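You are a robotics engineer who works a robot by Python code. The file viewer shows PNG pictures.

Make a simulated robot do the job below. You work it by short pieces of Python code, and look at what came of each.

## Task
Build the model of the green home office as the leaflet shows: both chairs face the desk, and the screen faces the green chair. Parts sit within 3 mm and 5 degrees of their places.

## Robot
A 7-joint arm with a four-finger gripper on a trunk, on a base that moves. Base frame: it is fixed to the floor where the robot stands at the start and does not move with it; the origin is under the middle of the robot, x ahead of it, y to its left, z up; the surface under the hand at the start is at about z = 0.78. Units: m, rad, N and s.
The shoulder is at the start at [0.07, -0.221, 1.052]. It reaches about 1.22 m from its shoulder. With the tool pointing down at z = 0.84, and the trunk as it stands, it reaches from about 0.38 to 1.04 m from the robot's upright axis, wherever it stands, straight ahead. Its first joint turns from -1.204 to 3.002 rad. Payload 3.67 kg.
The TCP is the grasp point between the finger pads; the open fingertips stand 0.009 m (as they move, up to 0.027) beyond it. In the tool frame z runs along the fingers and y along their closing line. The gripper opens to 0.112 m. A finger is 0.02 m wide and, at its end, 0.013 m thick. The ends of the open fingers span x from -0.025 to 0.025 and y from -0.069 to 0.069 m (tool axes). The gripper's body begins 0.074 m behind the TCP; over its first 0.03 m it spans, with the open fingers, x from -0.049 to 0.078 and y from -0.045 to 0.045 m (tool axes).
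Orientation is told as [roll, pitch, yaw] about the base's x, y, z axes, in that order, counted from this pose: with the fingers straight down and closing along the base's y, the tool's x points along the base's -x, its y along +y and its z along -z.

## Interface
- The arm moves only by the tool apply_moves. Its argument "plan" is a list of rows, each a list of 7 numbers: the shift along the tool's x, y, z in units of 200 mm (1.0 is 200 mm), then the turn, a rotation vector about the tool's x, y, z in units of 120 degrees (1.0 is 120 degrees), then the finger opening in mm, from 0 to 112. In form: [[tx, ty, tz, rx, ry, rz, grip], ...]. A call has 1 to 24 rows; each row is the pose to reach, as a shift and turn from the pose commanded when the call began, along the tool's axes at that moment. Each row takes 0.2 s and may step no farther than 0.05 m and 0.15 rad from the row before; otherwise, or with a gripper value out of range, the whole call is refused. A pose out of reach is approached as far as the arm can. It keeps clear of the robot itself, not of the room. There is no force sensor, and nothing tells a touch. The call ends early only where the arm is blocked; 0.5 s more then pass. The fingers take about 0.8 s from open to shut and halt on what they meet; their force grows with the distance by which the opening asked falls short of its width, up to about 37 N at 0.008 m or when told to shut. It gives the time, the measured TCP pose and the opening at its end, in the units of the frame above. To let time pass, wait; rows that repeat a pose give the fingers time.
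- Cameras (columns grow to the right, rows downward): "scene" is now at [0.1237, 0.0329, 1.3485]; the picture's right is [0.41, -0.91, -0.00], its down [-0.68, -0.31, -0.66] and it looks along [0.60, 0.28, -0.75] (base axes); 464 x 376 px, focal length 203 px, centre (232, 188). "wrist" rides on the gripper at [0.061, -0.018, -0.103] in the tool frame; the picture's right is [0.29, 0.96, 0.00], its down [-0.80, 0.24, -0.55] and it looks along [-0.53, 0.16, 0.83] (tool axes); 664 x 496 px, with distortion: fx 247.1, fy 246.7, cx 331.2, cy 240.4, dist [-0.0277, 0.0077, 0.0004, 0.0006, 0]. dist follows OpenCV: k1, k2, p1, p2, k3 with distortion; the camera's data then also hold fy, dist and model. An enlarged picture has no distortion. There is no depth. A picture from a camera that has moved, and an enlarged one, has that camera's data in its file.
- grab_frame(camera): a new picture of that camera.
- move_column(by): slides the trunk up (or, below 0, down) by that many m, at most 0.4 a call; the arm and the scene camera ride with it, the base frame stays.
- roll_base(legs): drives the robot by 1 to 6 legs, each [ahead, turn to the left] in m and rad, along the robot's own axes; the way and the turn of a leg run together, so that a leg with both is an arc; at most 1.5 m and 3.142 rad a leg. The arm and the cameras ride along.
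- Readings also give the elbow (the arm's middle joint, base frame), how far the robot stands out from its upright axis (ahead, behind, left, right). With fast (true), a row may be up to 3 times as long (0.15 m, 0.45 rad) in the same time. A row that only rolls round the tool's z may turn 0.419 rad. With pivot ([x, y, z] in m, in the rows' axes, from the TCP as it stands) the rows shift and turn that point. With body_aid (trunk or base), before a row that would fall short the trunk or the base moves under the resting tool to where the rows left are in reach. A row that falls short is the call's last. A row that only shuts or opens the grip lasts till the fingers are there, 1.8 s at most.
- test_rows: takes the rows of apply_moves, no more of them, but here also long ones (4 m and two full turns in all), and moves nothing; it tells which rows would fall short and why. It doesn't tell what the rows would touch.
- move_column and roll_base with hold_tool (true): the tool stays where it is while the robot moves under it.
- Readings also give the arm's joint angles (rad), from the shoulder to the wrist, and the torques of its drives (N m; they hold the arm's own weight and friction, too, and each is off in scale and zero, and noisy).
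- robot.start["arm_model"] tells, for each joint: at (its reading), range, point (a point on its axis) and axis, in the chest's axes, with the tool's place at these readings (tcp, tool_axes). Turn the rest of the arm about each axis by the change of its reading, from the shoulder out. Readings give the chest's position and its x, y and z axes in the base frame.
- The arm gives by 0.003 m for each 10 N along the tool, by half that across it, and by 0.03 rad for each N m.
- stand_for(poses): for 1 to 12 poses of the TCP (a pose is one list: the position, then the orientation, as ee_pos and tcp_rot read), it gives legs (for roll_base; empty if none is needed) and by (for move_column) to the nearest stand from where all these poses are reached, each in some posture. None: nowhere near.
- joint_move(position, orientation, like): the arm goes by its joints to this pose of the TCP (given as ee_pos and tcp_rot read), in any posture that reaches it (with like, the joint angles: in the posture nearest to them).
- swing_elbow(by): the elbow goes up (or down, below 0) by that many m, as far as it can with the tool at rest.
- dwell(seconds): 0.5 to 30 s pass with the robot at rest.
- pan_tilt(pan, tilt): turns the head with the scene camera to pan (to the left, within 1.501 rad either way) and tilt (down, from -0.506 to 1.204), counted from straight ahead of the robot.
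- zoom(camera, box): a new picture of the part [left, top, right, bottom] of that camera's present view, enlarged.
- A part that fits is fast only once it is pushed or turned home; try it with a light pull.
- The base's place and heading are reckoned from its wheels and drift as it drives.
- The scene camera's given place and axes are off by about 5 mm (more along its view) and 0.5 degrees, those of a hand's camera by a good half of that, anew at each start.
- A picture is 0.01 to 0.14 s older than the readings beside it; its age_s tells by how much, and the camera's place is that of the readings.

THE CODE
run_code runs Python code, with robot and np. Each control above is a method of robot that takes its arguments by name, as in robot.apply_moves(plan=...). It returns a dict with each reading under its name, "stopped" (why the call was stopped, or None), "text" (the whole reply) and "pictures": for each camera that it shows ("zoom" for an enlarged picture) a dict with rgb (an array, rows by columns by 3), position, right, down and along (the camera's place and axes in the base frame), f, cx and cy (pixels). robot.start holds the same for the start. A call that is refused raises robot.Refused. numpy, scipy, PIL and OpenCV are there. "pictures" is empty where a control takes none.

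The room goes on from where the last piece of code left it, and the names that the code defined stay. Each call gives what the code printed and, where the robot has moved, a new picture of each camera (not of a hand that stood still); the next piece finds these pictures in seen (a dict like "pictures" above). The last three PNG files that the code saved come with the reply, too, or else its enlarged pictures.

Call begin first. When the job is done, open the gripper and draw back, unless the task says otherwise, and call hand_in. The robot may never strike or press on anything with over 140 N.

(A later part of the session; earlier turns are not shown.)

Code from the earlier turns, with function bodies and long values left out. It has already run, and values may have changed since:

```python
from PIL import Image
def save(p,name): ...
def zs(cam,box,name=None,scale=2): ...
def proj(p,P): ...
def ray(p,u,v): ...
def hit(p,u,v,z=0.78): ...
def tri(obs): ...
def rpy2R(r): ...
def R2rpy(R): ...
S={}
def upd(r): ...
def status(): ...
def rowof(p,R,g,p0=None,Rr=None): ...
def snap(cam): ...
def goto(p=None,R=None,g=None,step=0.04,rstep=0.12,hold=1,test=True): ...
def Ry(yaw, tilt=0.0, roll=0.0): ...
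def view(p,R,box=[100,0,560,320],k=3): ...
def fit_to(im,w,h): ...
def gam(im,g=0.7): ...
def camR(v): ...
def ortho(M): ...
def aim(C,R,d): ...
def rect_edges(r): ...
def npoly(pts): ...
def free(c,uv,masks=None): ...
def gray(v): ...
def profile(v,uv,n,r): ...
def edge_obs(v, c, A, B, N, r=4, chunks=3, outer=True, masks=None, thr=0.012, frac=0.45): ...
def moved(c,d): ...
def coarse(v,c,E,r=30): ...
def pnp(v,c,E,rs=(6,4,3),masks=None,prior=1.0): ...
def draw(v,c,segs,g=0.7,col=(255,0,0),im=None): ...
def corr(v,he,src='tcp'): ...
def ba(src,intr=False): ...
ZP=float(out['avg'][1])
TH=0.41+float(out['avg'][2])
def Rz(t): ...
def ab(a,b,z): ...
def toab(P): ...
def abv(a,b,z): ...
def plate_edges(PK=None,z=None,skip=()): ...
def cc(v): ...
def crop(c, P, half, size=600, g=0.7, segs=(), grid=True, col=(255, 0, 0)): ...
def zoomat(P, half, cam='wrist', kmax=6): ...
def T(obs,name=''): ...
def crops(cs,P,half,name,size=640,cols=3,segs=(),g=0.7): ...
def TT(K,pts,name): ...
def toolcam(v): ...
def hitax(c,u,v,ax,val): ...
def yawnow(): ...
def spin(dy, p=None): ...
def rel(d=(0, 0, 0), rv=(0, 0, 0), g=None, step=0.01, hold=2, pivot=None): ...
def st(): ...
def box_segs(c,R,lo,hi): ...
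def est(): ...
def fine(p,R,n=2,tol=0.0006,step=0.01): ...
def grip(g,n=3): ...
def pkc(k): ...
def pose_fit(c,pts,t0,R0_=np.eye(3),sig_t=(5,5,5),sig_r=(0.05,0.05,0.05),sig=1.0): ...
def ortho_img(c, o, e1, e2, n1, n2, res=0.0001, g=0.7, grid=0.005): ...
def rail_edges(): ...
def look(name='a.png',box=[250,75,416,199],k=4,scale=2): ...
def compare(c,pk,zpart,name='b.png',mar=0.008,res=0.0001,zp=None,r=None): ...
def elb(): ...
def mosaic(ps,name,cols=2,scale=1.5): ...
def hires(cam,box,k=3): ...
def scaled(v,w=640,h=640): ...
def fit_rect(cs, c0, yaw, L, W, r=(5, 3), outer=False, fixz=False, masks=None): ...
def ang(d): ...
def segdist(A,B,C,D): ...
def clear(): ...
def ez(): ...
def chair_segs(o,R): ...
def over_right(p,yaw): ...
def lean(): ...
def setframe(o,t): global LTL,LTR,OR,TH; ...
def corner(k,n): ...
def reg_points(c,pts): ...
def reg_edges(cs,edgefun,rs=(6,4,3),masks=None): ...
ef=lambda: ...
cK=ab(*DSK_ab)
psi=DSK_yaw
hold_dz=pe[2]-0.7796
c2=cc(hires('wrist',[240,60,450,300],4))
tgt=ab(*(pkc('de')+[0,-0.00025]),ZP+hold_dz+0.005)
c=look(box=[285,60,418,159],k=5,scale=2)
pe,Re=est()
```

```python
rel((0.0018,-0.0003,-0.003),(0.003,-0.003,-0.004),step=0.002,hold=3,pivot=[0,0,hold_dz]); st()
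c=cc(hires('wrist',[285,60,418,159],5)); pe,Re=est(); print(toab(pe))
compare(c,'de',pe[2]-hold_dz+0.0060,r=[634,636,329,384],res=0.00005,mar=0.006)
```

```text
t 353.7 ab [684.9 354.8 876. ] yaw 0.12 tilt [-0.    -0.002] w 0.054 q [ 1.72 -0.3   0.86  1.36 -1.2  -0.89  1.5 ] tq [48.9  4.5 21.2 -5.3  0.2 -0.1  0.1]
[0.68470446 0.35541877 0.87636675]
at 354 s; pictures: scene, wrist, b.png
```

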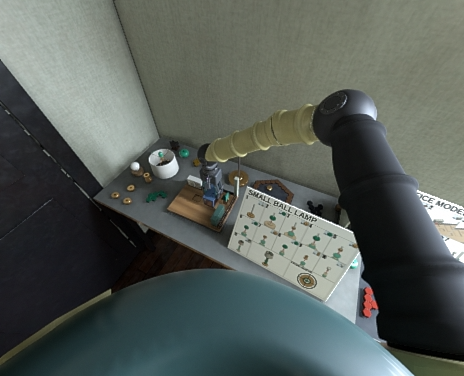

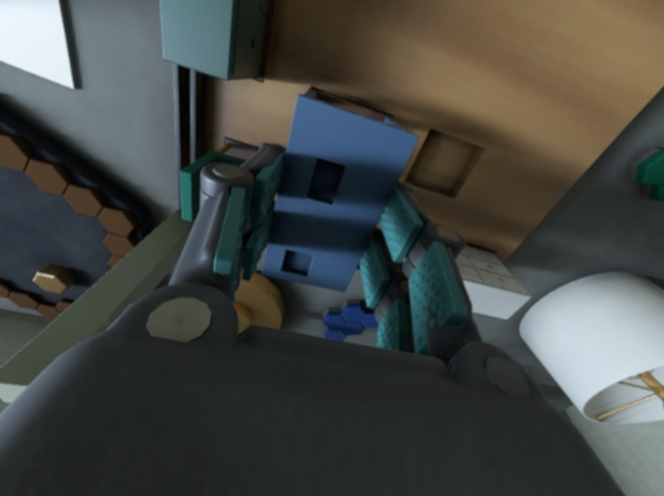

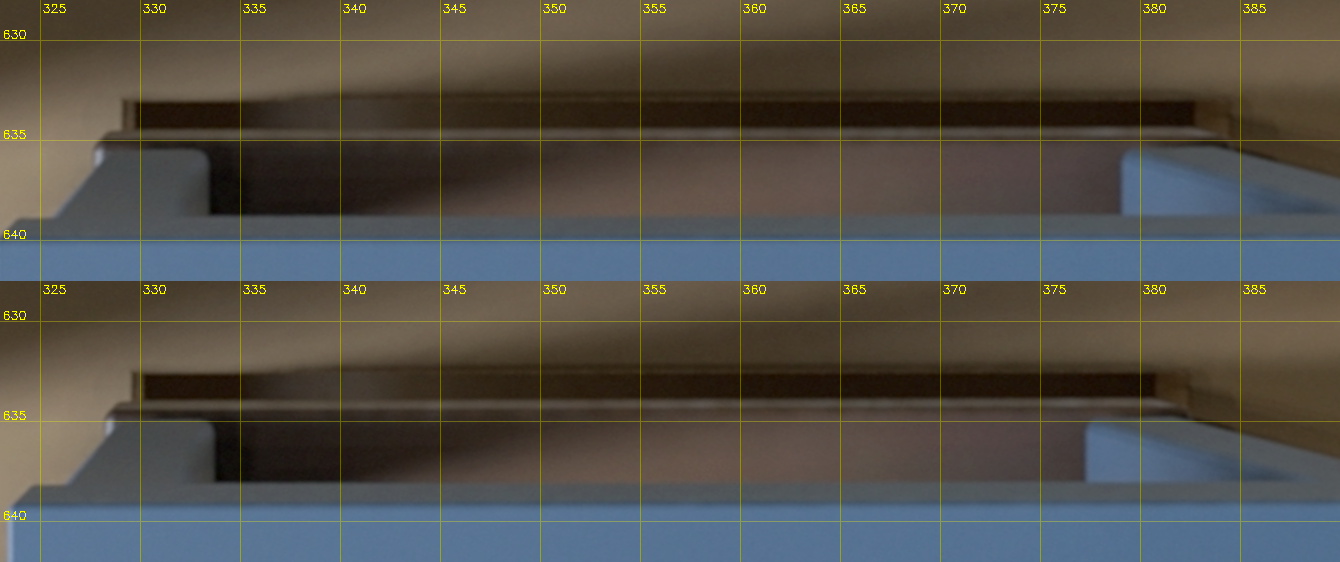

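```python
rel((-0.0007,0.0013,0),(0,0,-0.001),hold=3,pivot=[0,0,hold_dz]); st()
c=cc(hires('wrist',[285,60,418,159],5)); pe,Re=est(); print(toab(pe))
compare(c,'de',pe[2]-hold_dz+0.0060,r=[634,636,329,384],res=0.00005,mar=0.006)
```

```text
t 355.1 ab [683.6 356.9 877.5] yaw -0.33 tilt [-0.002 -0.003] w 0.054 q [ 1.72 -0.3   0.86  1.35 -1.19 -0.89  1.51] tq [48.2  3.4 20.7 -5.9  0.2 -0.1  0.1]
[0.68361375 0.35763625 0.87747947]
at 355 s; pictures: scene, wrist, b.png
```

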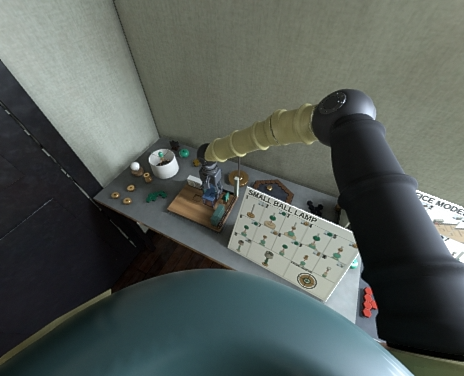

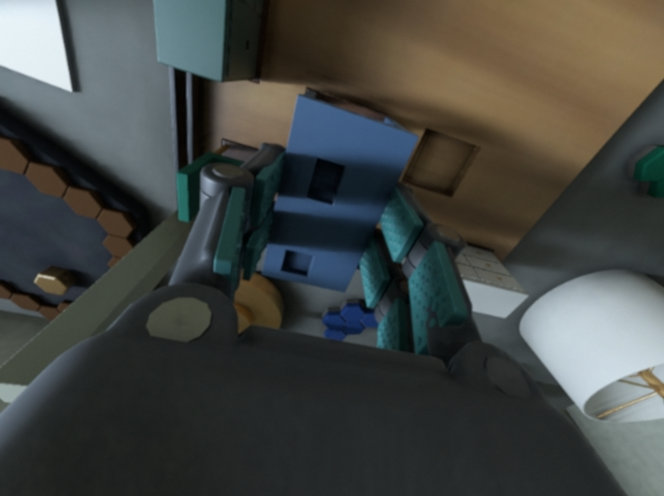

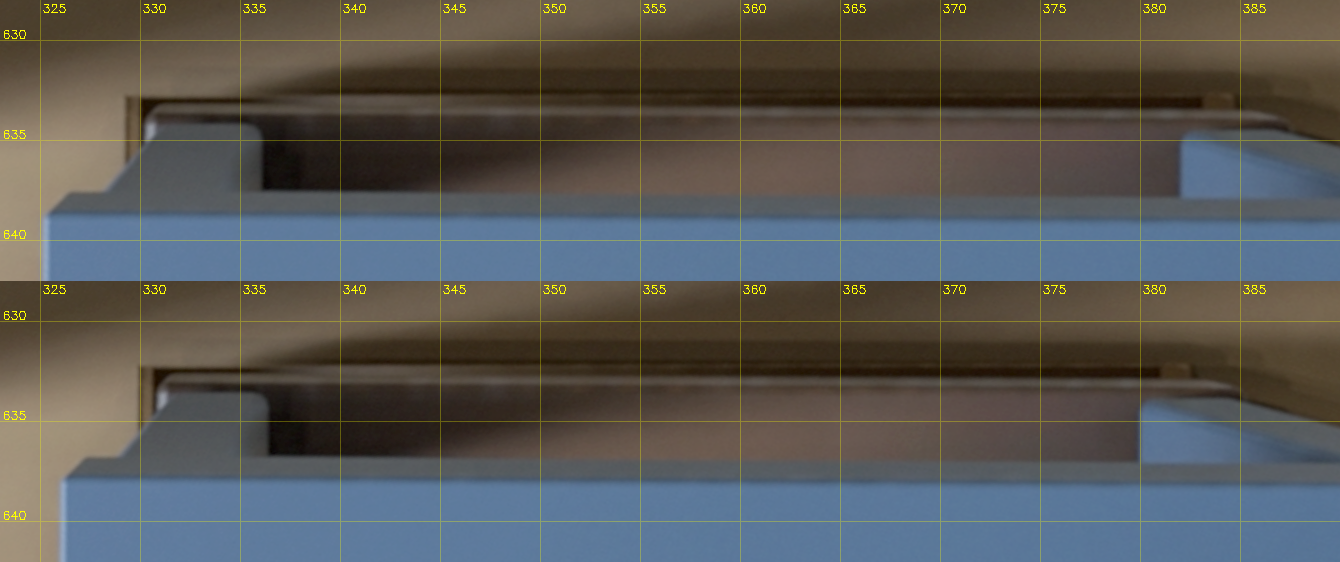

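```python
def redo(d=(0,0,0),rv=(0,0,0),up=0.004,piv=None):
    d=np.array(d,float); rel((d[0],d[1],up),rv,step=0.004,hold=1,pivot=[0,0,hold_dz] if piv is None else piv); rel((0,0,d[2]-up),step=0.002,hold=3)
redo((0,0,-0.001)); st()
c=cc(hires('wrist',[285,60,418,159],5)); pe,Re=est(); print(toab(pe))
compare(c,'de',pe[2]-hold_dz+0.0060,r=[634,636,329,384],res=0.00005,mar=0.006)
```

```text
t 357.2 ab [684.6 356.4 876.4] yaw -0.33 tilt [-0.002 -0.003] w 0.054 q [ 1.72 -0.3   0.86  1.35 -1.19 -0.88  1.5 ] tq [48.9  3.8 20.9 -5.3  0.1 -0.1  0.2]
[0.68518645 0.35650439 0.87659102]
at 357 s; pictures: scene, wrist, b.png
```

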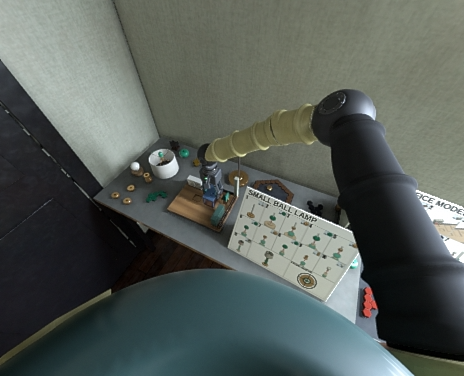

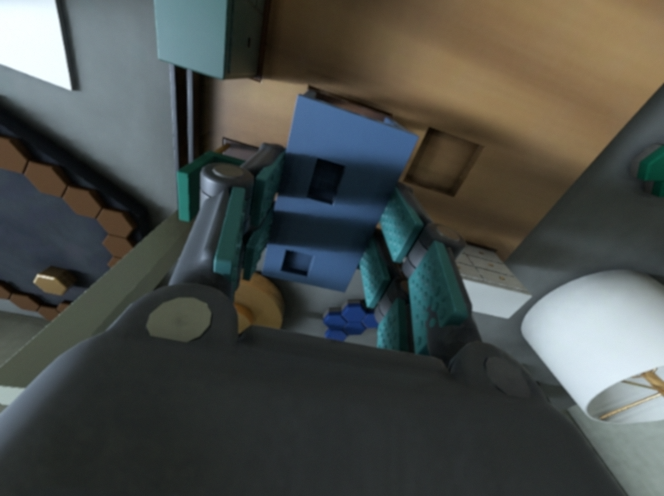

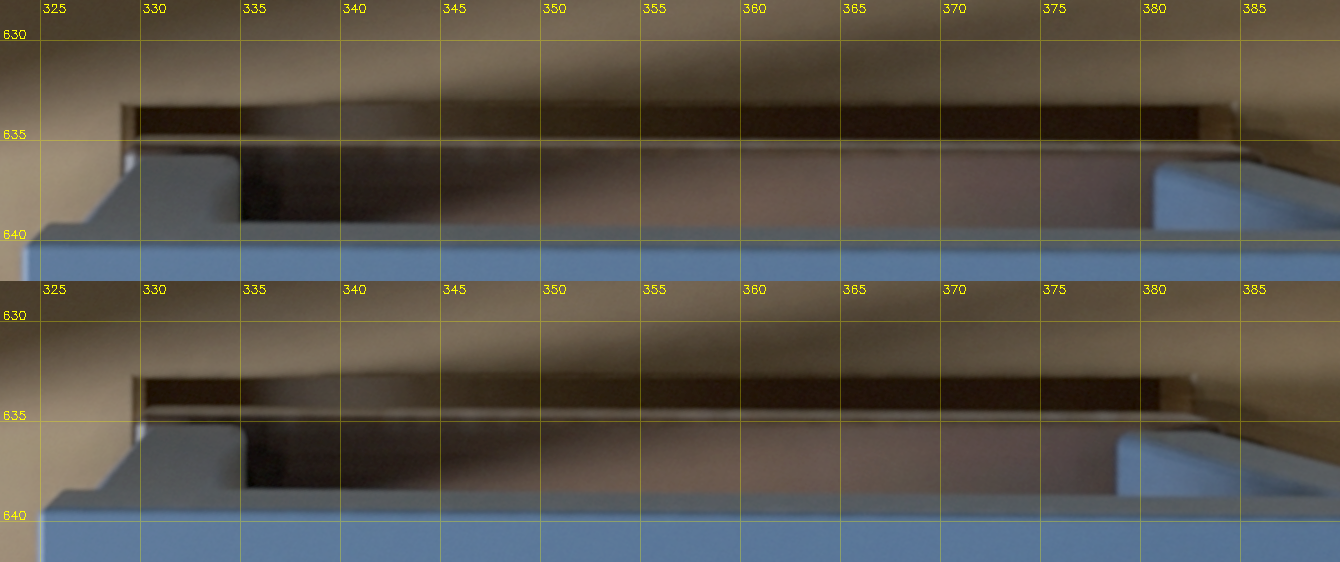

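```python
rel((-0.0007,0.0002,-0.001),(0,0,0.004),hold=3,pivot=[0,0,hold_dz]); st()
c=cc(hires('wrist',[285,60,418,159],5)); pe,Re=est(); print(toab(pe))
compare(c,'de',pe[2]-hold_dz+0.0060,r=[634,636,329,384],res=0.00005,mar=0.006)
```

```text
t 358.1 ab [683.6 355.9 875.4] yaw 0.18 tilt [ 0.    -0.003] w 0.054 q [ 1.72 -0.3   0.86  1.35 -1.19 -0.88  1.5 ] tq [48.6  4.8 20.7 -5.5  0.2 -0.1  0.1]
[0.6839757  0.35648638 0.87561755]
at 358 s; pictures: scene, wrist, b.png
```

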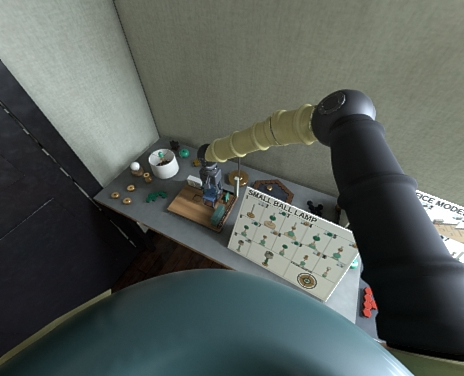

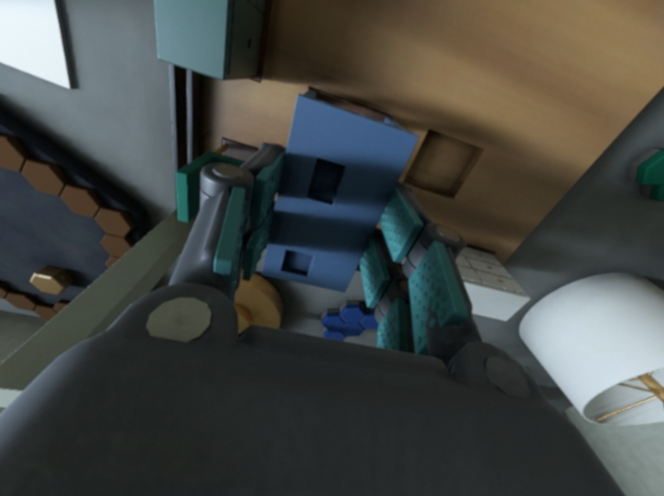

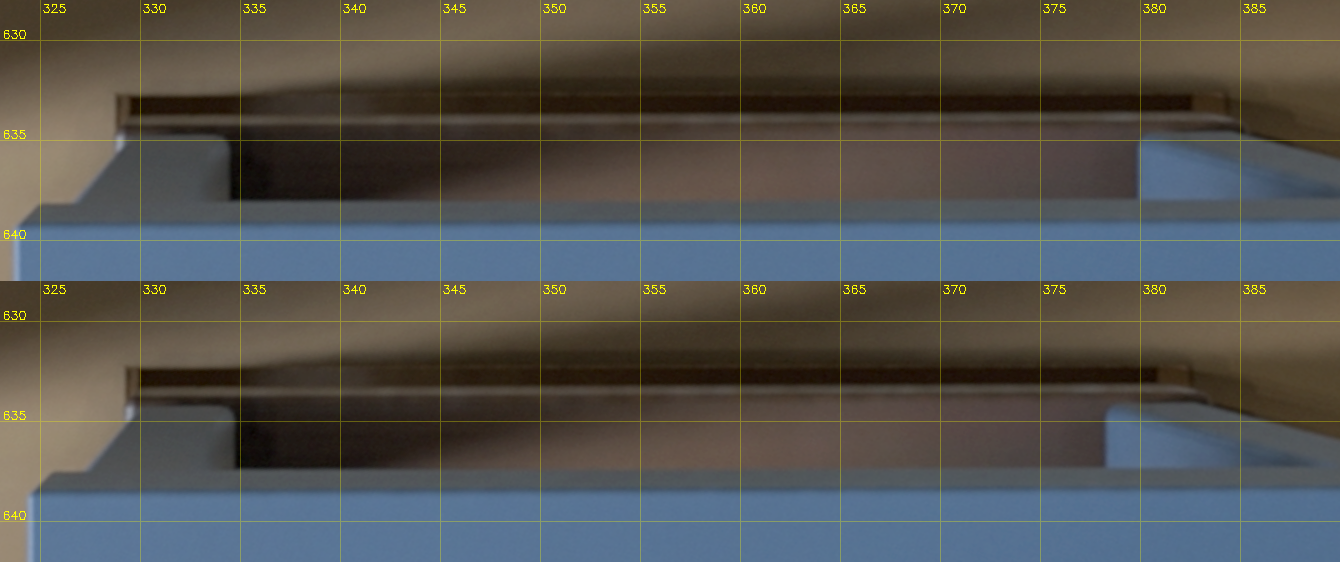

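```python
rel((-0.0003,0.0002,-0.001),hold=0); rel((0,0,-0.003),step=0.001,hold=2); st(); c1=cc(hires('wrist',[285,60,418,159],5)); print(ez())
mosaic([gam(c1['rgb'])],'a.png',1,1.5); print('target z',798.2+hold_dz*1e3)
```

```text
t 359.9 ab [684.5 356.6 872.4] yaw 0.18 tilt [ 0.    -0.003] w 0.054 q [ 1.72 -0.31  0.85  1.35 -1.19 -0.88  1.5 ] tq [48.8  4.3 20.8 -5.5  0.1 -0.1  0.2]
[684.3 356.9 872. ]
target z 868.6207364927728
at 360 s; pictures: scene, wrist, a.png
```

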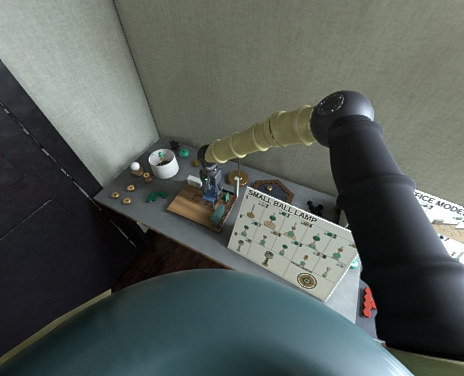

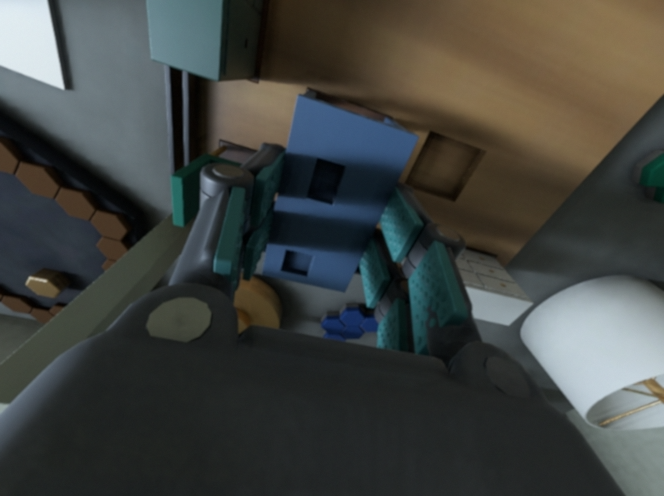

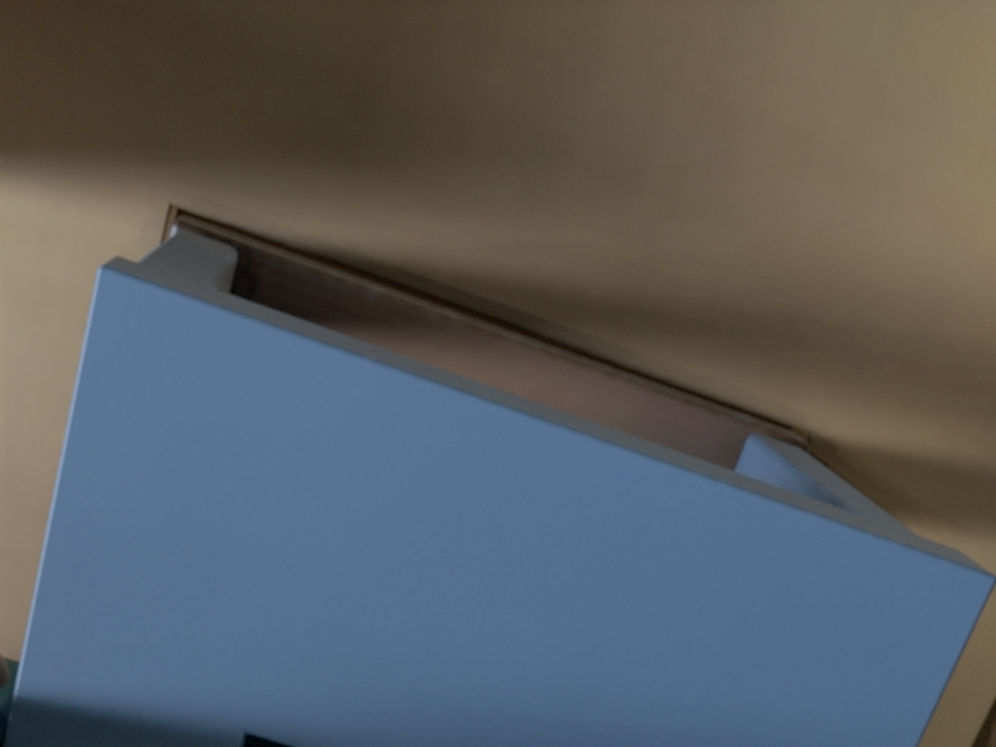

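```python
rel((0,0,-0.0035),step=0.0012,hold=2); st(); print(ez()); rel((0,0,-0.0015),hold=2); st(); print(ez()); rel((0,0,0.001),hold=1)
grip(63); rel((0,0,0.05),step=0.015,hold=0); goto(ab(0.64,0.40,1.0),g=112,hold=3); st(); print(clear())
c=cc(hires('wrist',[150,40,482,288],3))
Image.fromarray(draw(c,c,box_segs(ab(*pkc('de'),0.7981),Rz(TH),(-.05,-.027,0.05),(.05,.027,0.058))+[(e[2],e[3]) for e in plate_edges(skip=('dr','ca','gc'))])).save('a.png')
```

```text
t 361.0 ab [682.9 357.  867.9] yaw 0.18 tilt [ 0.    -0.003] w 0.054 q [ 1.72 -0.31  0.85  1.35 -1.19 -0.88  1.5 ] tq [48.2  4.6 21.1 -5.6  0.2 -0.1  0.1]
[683.2 357.5 868. ]
t 361.7 ab [683.2 356.5 867.6] yaw 0.24 tilt [-0.001 -0.001] w 0.054 q [ 1.71 -0.31  0.85  1.35 -1.19 -0.87  1.49] tq [46.2  2.8 18.6 -5.5  0.1 -0.1  0. ]
[683.2 357.2 867.9]
t 366.9 ab [638.4 402.2 998.3] yaw 0.18 tilt [-0.003 -0.006] w 0.1122 q [ 1.9  -0.32  1.    1.44 -1.1  -0.98  1.56] tq [45.1 13.3 21.5 -6.7  0.1 -0.1  0.1]
('elbow', array([ 0.598, -0.007,  1.472]), 'forearm-leaflet', np.float64(0.251), 'hand-leaflet', np.float64(0.217))
at 367 s; pictures: scene, wrist, a.png
```

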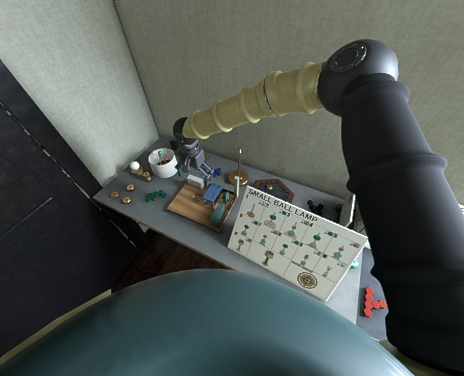

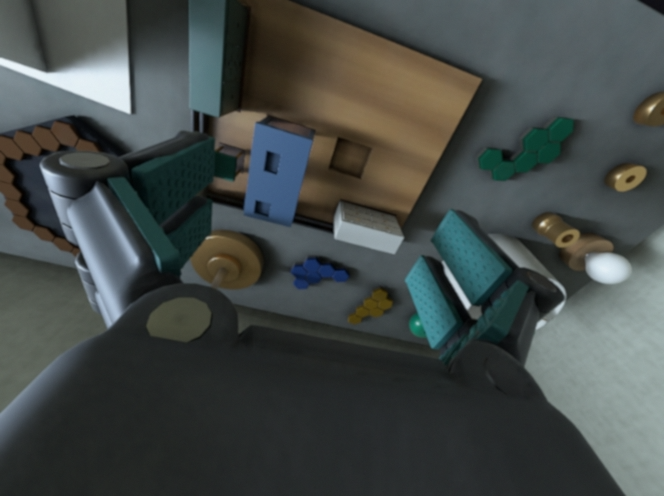

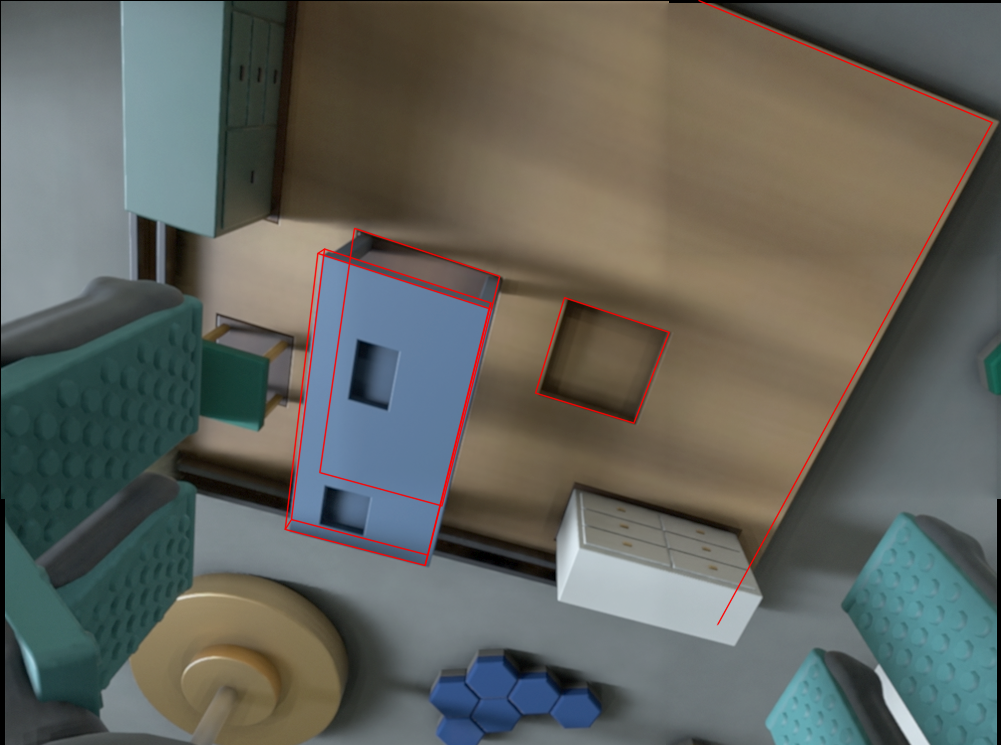

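```python
def base_ab():
    x,y,h=S['r']['robot x, y, heading']; return toab([x,y,0])[:2],h-TH
def tuck():
    goto(np.r_[S['p'][:2],max(S['p'][2],1.2)]); q,h=base_ab(); p=q+Rz(h)[:2,:2]@[0.5,-0.3]
    goto(ab(*p,1.2),Ry(h)); st(); print(elb(),S['r']['stands out'],lean())
tuck(); q,h=base_ab(); print(q,h)
r=upd(robot.roll_base(legs=[[0,float(-np.pi/2-h)],[-0.45,0],[0,float(np.pi/2+0.49)]])); print(base_ab(),lean(),r['stopped']); st()
goto(ab(0.63,0.42,1.18),Ry(0.0)); goto(ab(0.62,0.43,1.0),hold=3); st(); print(clear(),lean())
upd(robot.pan_tilt(pan=-0.1,tilt=0.85))
c=cc(hires('wrist',[100,0,560,320],3)); ef=lambda:plate_edges(skip=('dr','ca','gc','de'))
Image.fromarray(draw(c,c,[(e[2],e[3]) for e in ef()])).save('a.png')
```

```text
t 372.9 ab [ 574.1 -284.1 1203.4] yaw 1.96 tilt [0.002 0.001] w 0.1122 q [ 2.51  1.16  0.74  2.37 -1.3  -1.38  1.03] tq [ 26.6 -33.5  22.6  -4.9   0.1  -0.2   0.1]
[ 0.313 -0.68   1.506] [0.559, 0.28, 0.3, 0.78] ('lean(a,b)', array([0.0003, 0.0007]), 'chest', array([0.0656, 0.0035, 1.3375]))
[ 0.06609523 -0.00052773] 0.033165139090175155
(array([0.05054438, 0.45010763]), 0.45916513909017515) ('lean(a,b)', array([ 0.0005, -0.0003]), 'chest', array([0.0506, 0.4501, 1.3383])) None
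t 384.3 ab [ 632.9  403.5 1201.8] yaw 26.65 tilt [0.006 0.003] w 0.1122 q [ 2.51  1.16  0.73  2.37 -1.3  -1.38  1.03] tq [ 26.4 -34.   22.5  -4.5  -0.   -0.1   0.1]
t 388.1 ab [ 620.2  431.5 1001.5] yaw 0.12 tilt [ 0.    -0.004] w 0.1122 q [ 2.15  0.99  0.59  2.36 -1.7  -1.02  1.72] tq [ 32.9 -22.3  20.8  -0.3   0.2  -0.2   0.2]
('elbow', array([0.642, 0.026, 1.482]), 'forearm-leaflet', np.float64(0.271), 'hand-leaflet', np.float64(0.247)) ('lean(a,b)', array([ 0.0004, -0.0005]), 'chest', array([0.0513, 0.4499, 1.3381]))
at 389 s; pictures: scene, wrist, a.png
```

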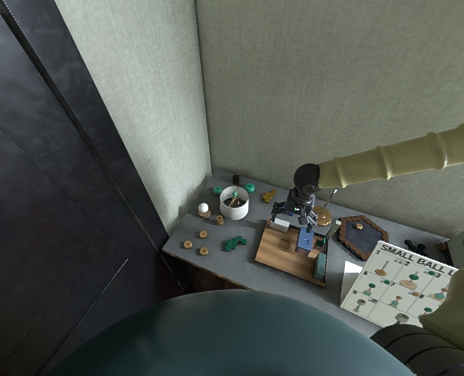

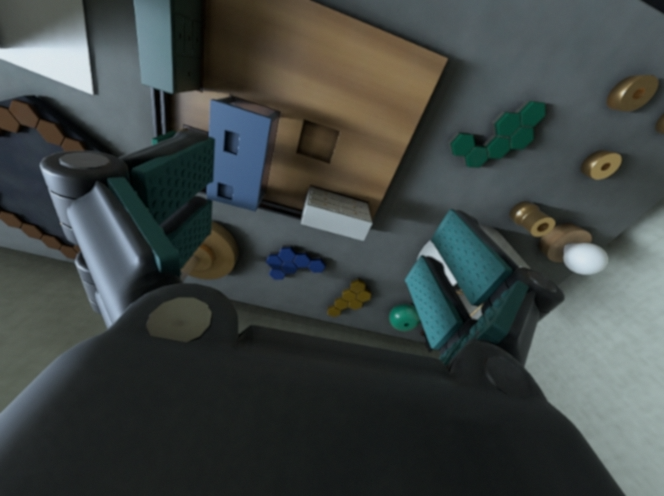

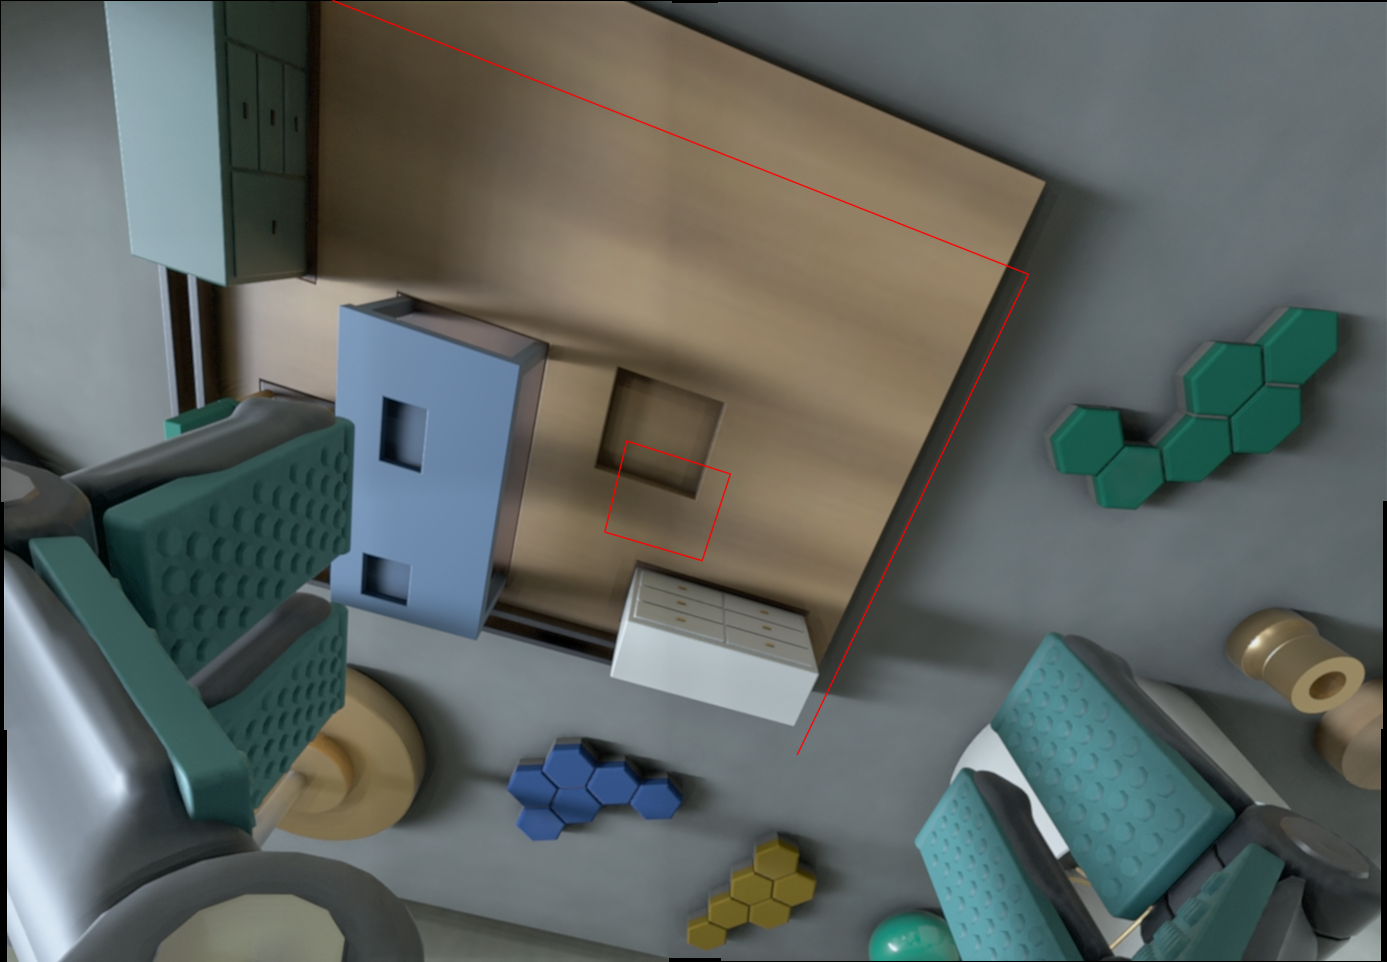

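```python
reg_points(c,[('bc_nr',(617,367)),('bc_nl',(724,402)),('bc_fl',(695,499)),('bc_fr',(595,467)),('pl_nl',(1046,182)),('de_nr',(397,291)),('de_nl',(549,344)),('ca_fl',(317,283))])
W_=[c]
for a,b,yaw in [(0.61,0.43,1.57),(0.62,0.44,3.0)]:
    W_.append(cc(view(ab(a,b,1.0),Ry(yaw)))); st()
reg_edges(W_,ef); print(base_ab())
goto(ab(0.7,0.55,1.06),Ry(1.0)); goto(ab(0.83,0.72,1.04),Ry(0.5),hold=3); st(); print(lean(),elb())
BV=[cc(hires('wrist',[200,100,480,330],3))]; save(dict(rgb=gam(BV[0]['rgb'],0.6)),'a.png')
```

```text
dyaw -0.008003048840144411 res [-0.3 -0.2 -0.2  1.1 -0.2  0.5  0.2 -0.4  0.7 -0.5 -0.2 -0.  -0.4 -0.2
  0.4 -0.3]
t 393.0 ab [607.6 430.1 998.4] yaw 89.51 tilt [-0.003 -0.004] w 0.1122 q [ 2.21  0.97  0.49  2.44 -1.75 -0.96  0.24] tq [ 31.  -22.6  18.9   0.4   0.2  -0.1   0.2]
t 396.4 ab [ 620.   439.3 1000. ] yaw 171.85 tilt [-0.001 -0.006] w 0.1122 q [ 2.26  0.87  0.42  2.41 -1.69 -0.87 -1.2 ] tq [ 32.2 -22.5  17.6  -0.4   0.1  -0.1   0.2]
shift [-0.75  0.11] dyaw -0.0009 n [16, 16, 17] med 0.56
shift [0. 0.] dyaw 0.0 n [16, 16, 17] med 0.57
shift [ 0.02 -0.  ] dyaw 0.0001 n [16, 16, 17] med 0.5
(array([0.07576949, 0.45473658]), 0.4659678340568696)
t 403.2 ab [ 829.7  722.5 1039.1] yaw 28.3 tilt [0.003 0.001] w 0.1122 q [ 2.03  0.39  0.72  1.64 -1.1  -0.94  0.88] tq [52.1 -4.7 20.7 -6.9  0.2 -0.2  0.1]
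('lean(a,b)', array([ 0.    , -0.0004]), 'chest', array([0.0745, 0.4549, 1.338 ])) [0.719 0.339 1.527]
at 403 s; pictures: scene, wrist, a.png
```

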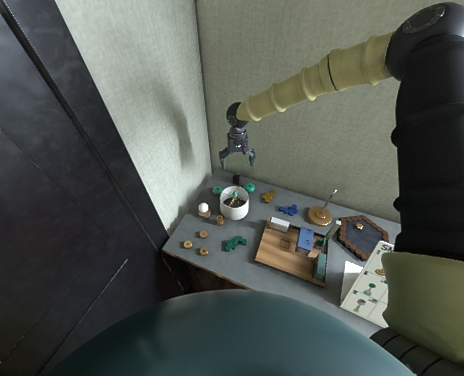

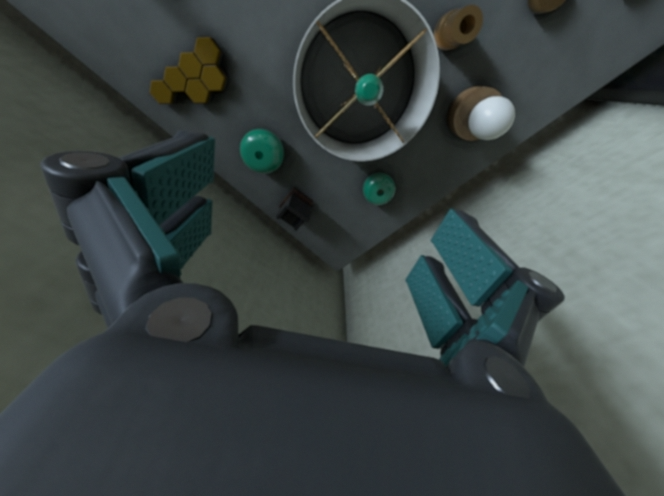

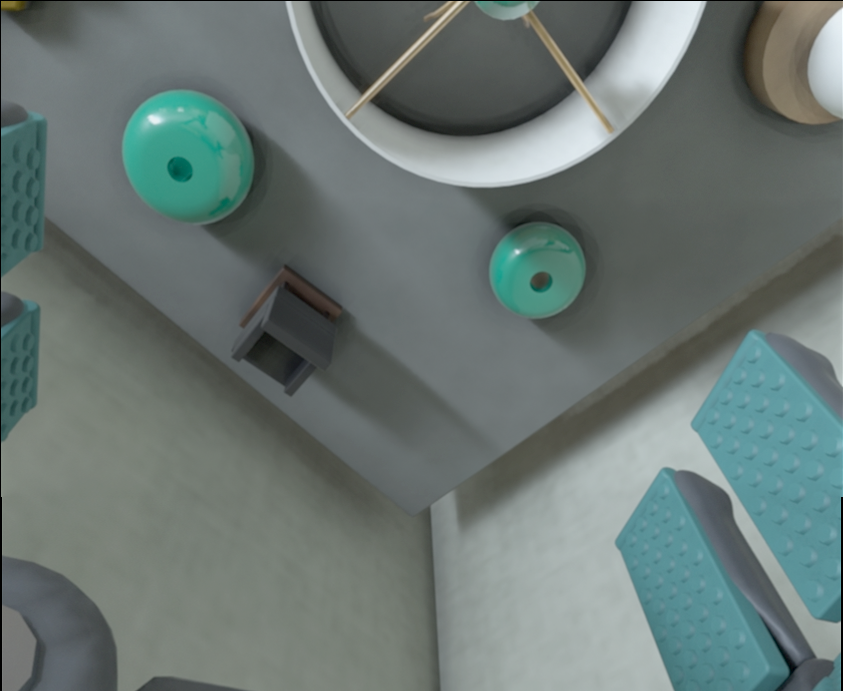

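```python
print(toab(hit(BV[0],287,268,0.78)),'table corner',toab(hit(BV[0],415,514,0.7796)),'back edge',toab(hit(BV[0],50,222,0.7796)))
goto(ab(0.86,0.84,1.03),Ry(-0.3),hold=3); st(); BV.append(cc(hires('wrist',[160,60,480,330],3)))
goto(ab(0.87,0.68,1.0),Ry(1.1),hold=3); st(); BV.append(cc(hires('wrist',[200,60,500,330],3)))
save(dict(rgb=gam(BV[1]['rgb'],0.6)),'a.png'); save(dict(rgb=gam(BV[2]['rgb'],0.6)),'b.png')
```

```text
[0.92722737 0.74361436 0.78      ] table corner [0.99660527 0.9120254  0.7796    ] back edge [0.99369926 0.64414982 0.7796    ]
t 405.4 ab [ 858.3  840.5 1031.7] yaw -17.02 tilt [-0.003 -0.003] w 0.1122 q [ 1.95  0.16  0.71  1.33 -0.9  -0.97  1.55] tq [56.8  0.4 18.4 -8.2  0.  -0.1  0. ]
t 408.9 ab [871.4 679.2 999.9] yaw 63.02 tilt [-0.003 -0.002] w 0.1122 q [ 1.93  0.5   0.78  1.6  -1.2  -0.98  0.22] tq [52.6 -6.7 22.9 -5.8  0.2 -0.2  0.2]
at 409 s; pictures: scene, wrist, a.png, b.png
```

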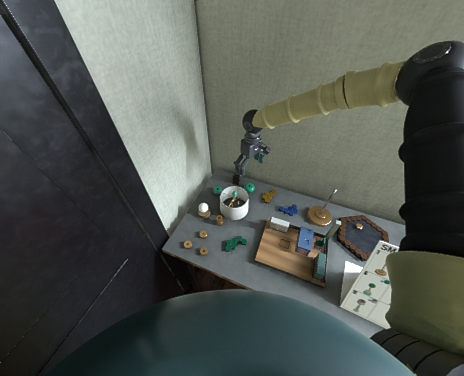

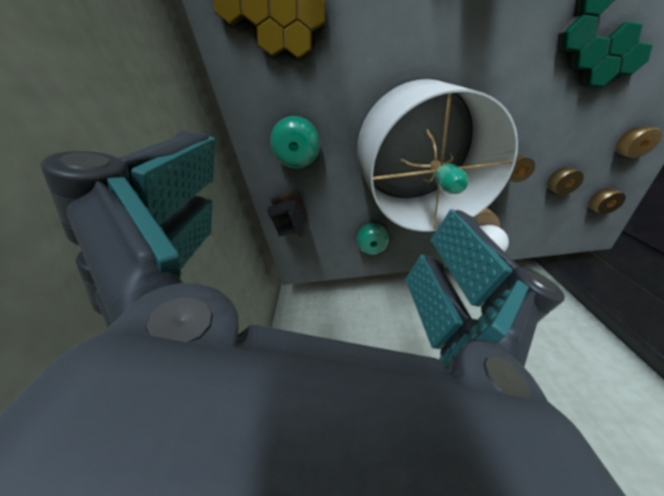

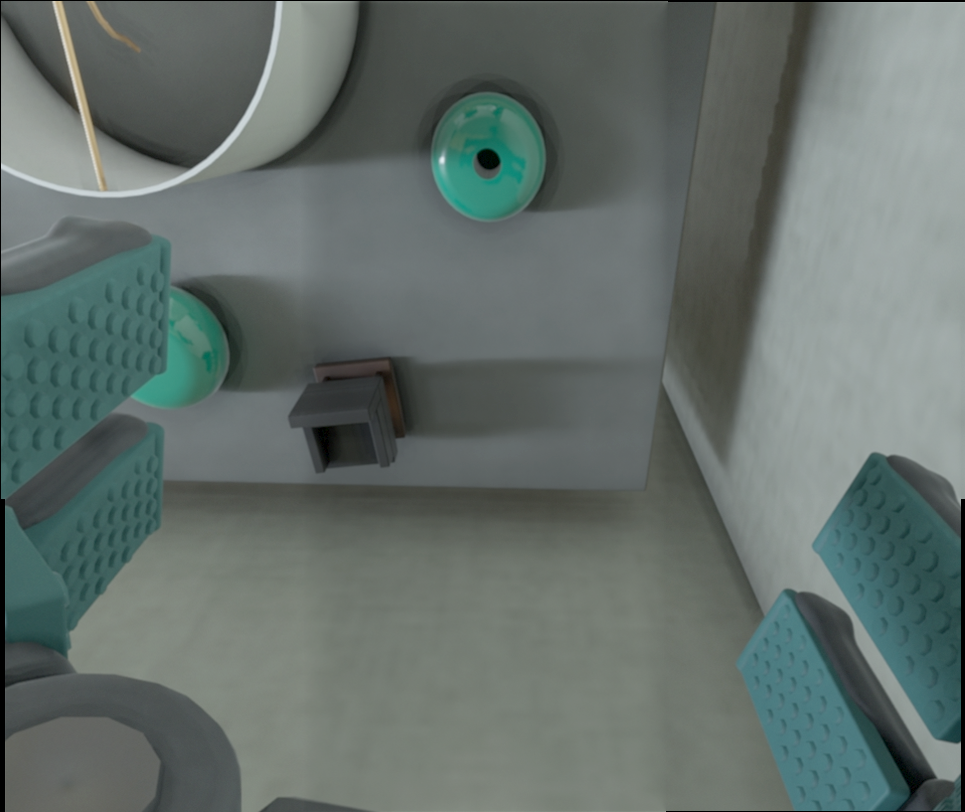

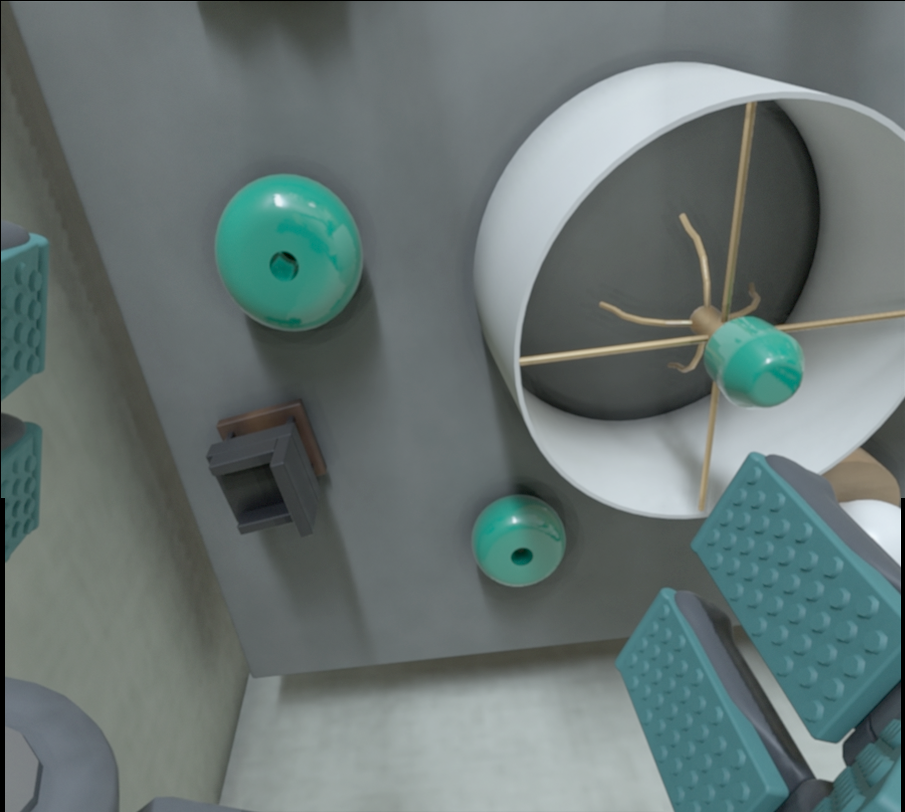

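```python
A=np.zeros((2,2));b=np.zeros(2)
for c,uvs in [(BV[0],[(431,510),(441,690)]),(BV[1],[(663,386),(765,615)]),(BV[2],[(249,676),(220,800)])]:
    for uv in uvs:
        d=ray(c,*uv)[:2]; d/=np.linalg.norm(d); M=np.eye(2)-np.outer(d,d); A+=M; b+=M@c['position'][:2]
print('room corner',toab(np.r_[np.linalg.solve(A,b),0]))
T([(BV[0],346,117),(BV[2],519,362)],'shade rim'); T([(BV[0],612,131),(BV[1],103,190),(BV[2],702,514)],'shade rim2'); T([(BV[0],180,168),(BV[2],284,265)],'ball top'); T([(BV[0],541,282),(BV[1],487,163),(BV[2],522,557)],'ball2 top')
print('finial',toab(hit(BV[2],778,385,0.91)))
P=T([(BV[0],286,268),(BV[1],315,368),(BV[2],301,403)],'plinth nr')
zc=cc(zoomat(ab(0.948,0.765,0.81),0.04)); BV.append(zc)
K=crops([BV[0],BV[1],zc],ab(0.948,0.765,0.81),0.045,'a.png',g=0.5)
```

```text
room corner [1.02580929 0.96340114 0.        ]
shade rim [833.5 705.8 876.3] [0.5 0.5]
shade rim2 [797.4 742.5 940.9] [24.  25.4 10.7]
ball top [910.  675.5 820.2] [0.8 0.8]
ball2 top [833.1 830.4 809.7] [1.4 0.7 1. ]
finial [0.7674388 0.7118727 0.91     ]
plinth nr [925.  742.9 786.9] [0.9 0.4 0.6]
at 409 s; pictures: a.png
```

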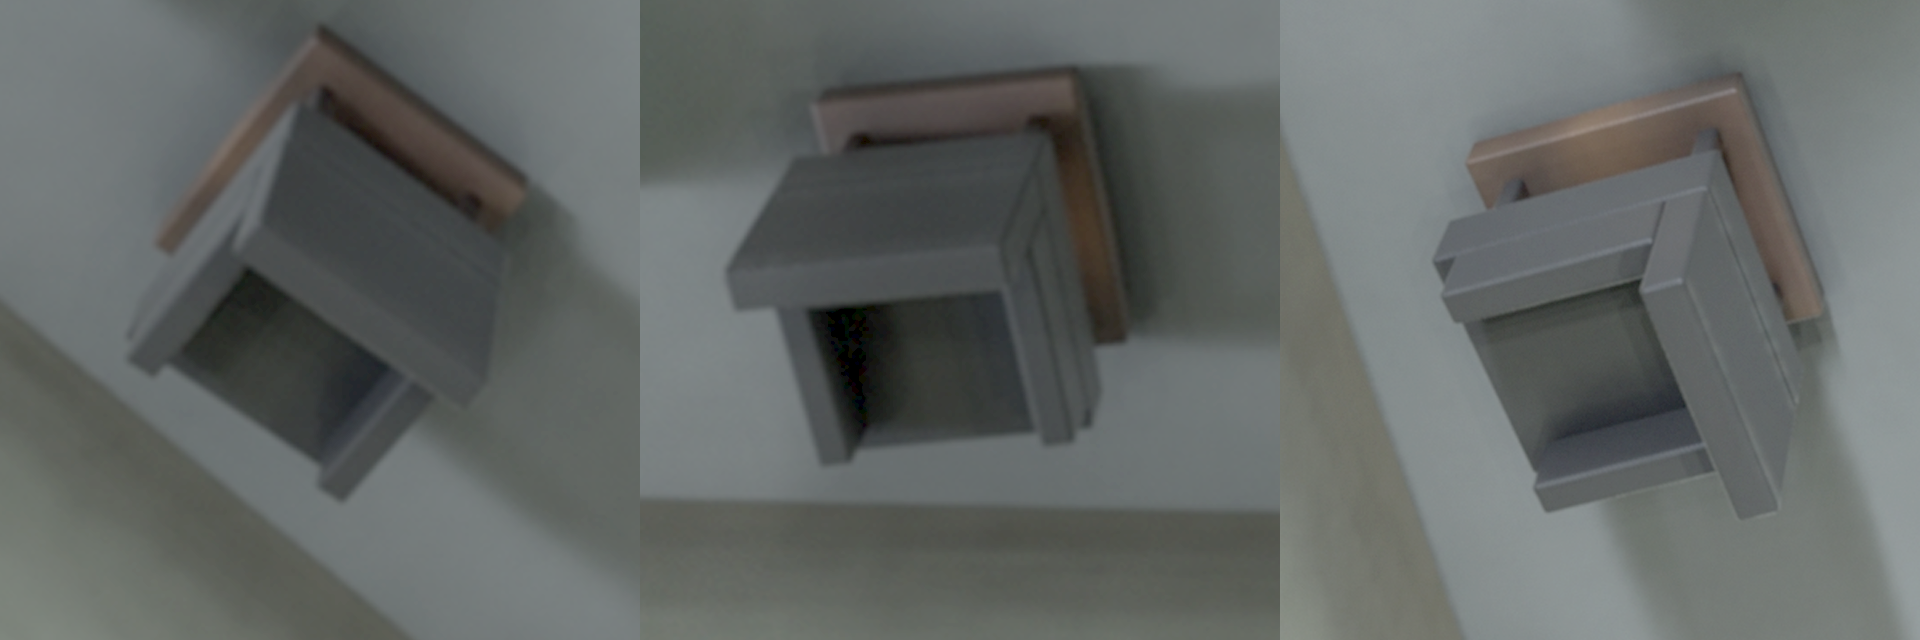

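```python
bq={}
for n,pts in dict(bor=[(243,228),(87,268),(400,280)],bir=[(232,254),(95,310),(362,289)],bol=[(487,385),(360,245),(501,511)],bil=[(468,407),(365,290),(461,520)],aro=[(128,358),(181,465),(162,294)],ari=[(152,375),(211,463),(174,322)],alo=[(342,501),(433,441),(267,513)],ali=[(318,485),(404,444),(255,488)],pnr=[(318,36),(173,104),(456,89)],pnl=[(527,192),(434,79),(542,315)],pfr=[(158,243),None,(187,162)]).items(): bq[n]=TT(K,pts,n)
yB=ang(bq['bol']+bq['bil']+bq['pnl']+bq['alo']-bq['bor']-bq['bir']-bq['pnr']-bq['aro'])-np.pi/2; RB=Rz(yB); cB=(bq['pnl']+bq['pfr'])/2; cB[2]=0.7796
print(np.degrees(yB-TH),toab(cB))
for n,q in bq.items(): print(n,(RB.T@(q-cB)*1e3).round(1))
```

```text
bor [927.  743.5 842.4] [2.6 1.7 1.3]
bir [931.7 744.1 842.8] [1.5 0.8 0.9]
bol [922.4 778.8 843.6] [1.4 0.7 0.8]
bil [927.5 779.  843.9] [1.1 0.4 0.8]
aro [961.3 747.2 828.7] [1.3 0.6 0.9]
ari [961.  751.3 828.7] [1.5 0.6 1.1]
alo [957.6 782.2 829.1] [1.5 0.8 1.1]
ali [958.1 778.2 828.8] [1.4 0.7 1. ]
pnr [925.1 742.4 787.8] [1.2 0.4 1. ]
pnl [921.4 779.9 787.8] [1.7 0.6 1.2]
pfr [964.2 745.  793.2] [0.6 0.6]
6.435000076790155 [0.94280071 0.76243123 0.7796    ]
bor [-17.8 -17.   62.8]
bir [-13.1 -16.9  63.2]
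bol [-18.4  18.5  64. ]
bil [-13.3  18.2  64.3]
aro [ 16.7 -17.2  49.1]
ari [ 16.9 -13.1  49.1]
alo [16.9 18.  49.5]
ali [17.  13.9 49.2]
pnr [-19.9 -17.9   8.2]
pnl [-19.3  19.7   8.2]
pfr [ 19.3 -19.7  13.6]
at 409 s; pictures: none, as the robot has not moved
```

```python
def arm_segs(o,R): return box_segs(o,R,(-.0185,-.0177,.035),(-.0135,.0177,.063))+box_segs(o,R,(-.0135,-.0177,.035),(.017,-.0135,.049))+box_segs(o,R,(-.0135,.0135,.035),(.017,.0177,.049))+box_segs(o,R,(-.0212,-.019,0),(.0212,.019,.006))
psi=yB-TH; cB=cB+RB@[0.0005,0.0005,0]
goto(ab(0.90,0.75,1.0),Ry(psi),g=56); goto(cB+RB@[-0.004,0,0.14],Ry(psi),step=0.02,hold=3); st(); print(lean(),elb())
c=cc(hires('wrist',[280,100,391,183],6)); BV.append(c); Image.fromarray(draw(c,c,arm_segs(cB,RB),g=0.6)).resize((1328,992),Image.LANCZOS).save('a.png')
zs('scene',[205,135,275,200],'b.png')
```

```text
t 413.1 ab [938.8 763.2 917.9] yaw 6.42 tilt [-0.001  0.001] w 0.0561 q [ 1.77  0.27  0.71  1.2  -1.   -0.94  1.01] tq [59.1 -3.5 18.8 -7.1  0.2 -0.1  0.1]
('lean(a,b)', array([ 0.0006, -0.0001]), 'chest', array([0.0759, 0.4552, 1.3351])) [0.738 0.416 1.408]
at 413 s; pictures: scene, wrist, a.png, b.png
```

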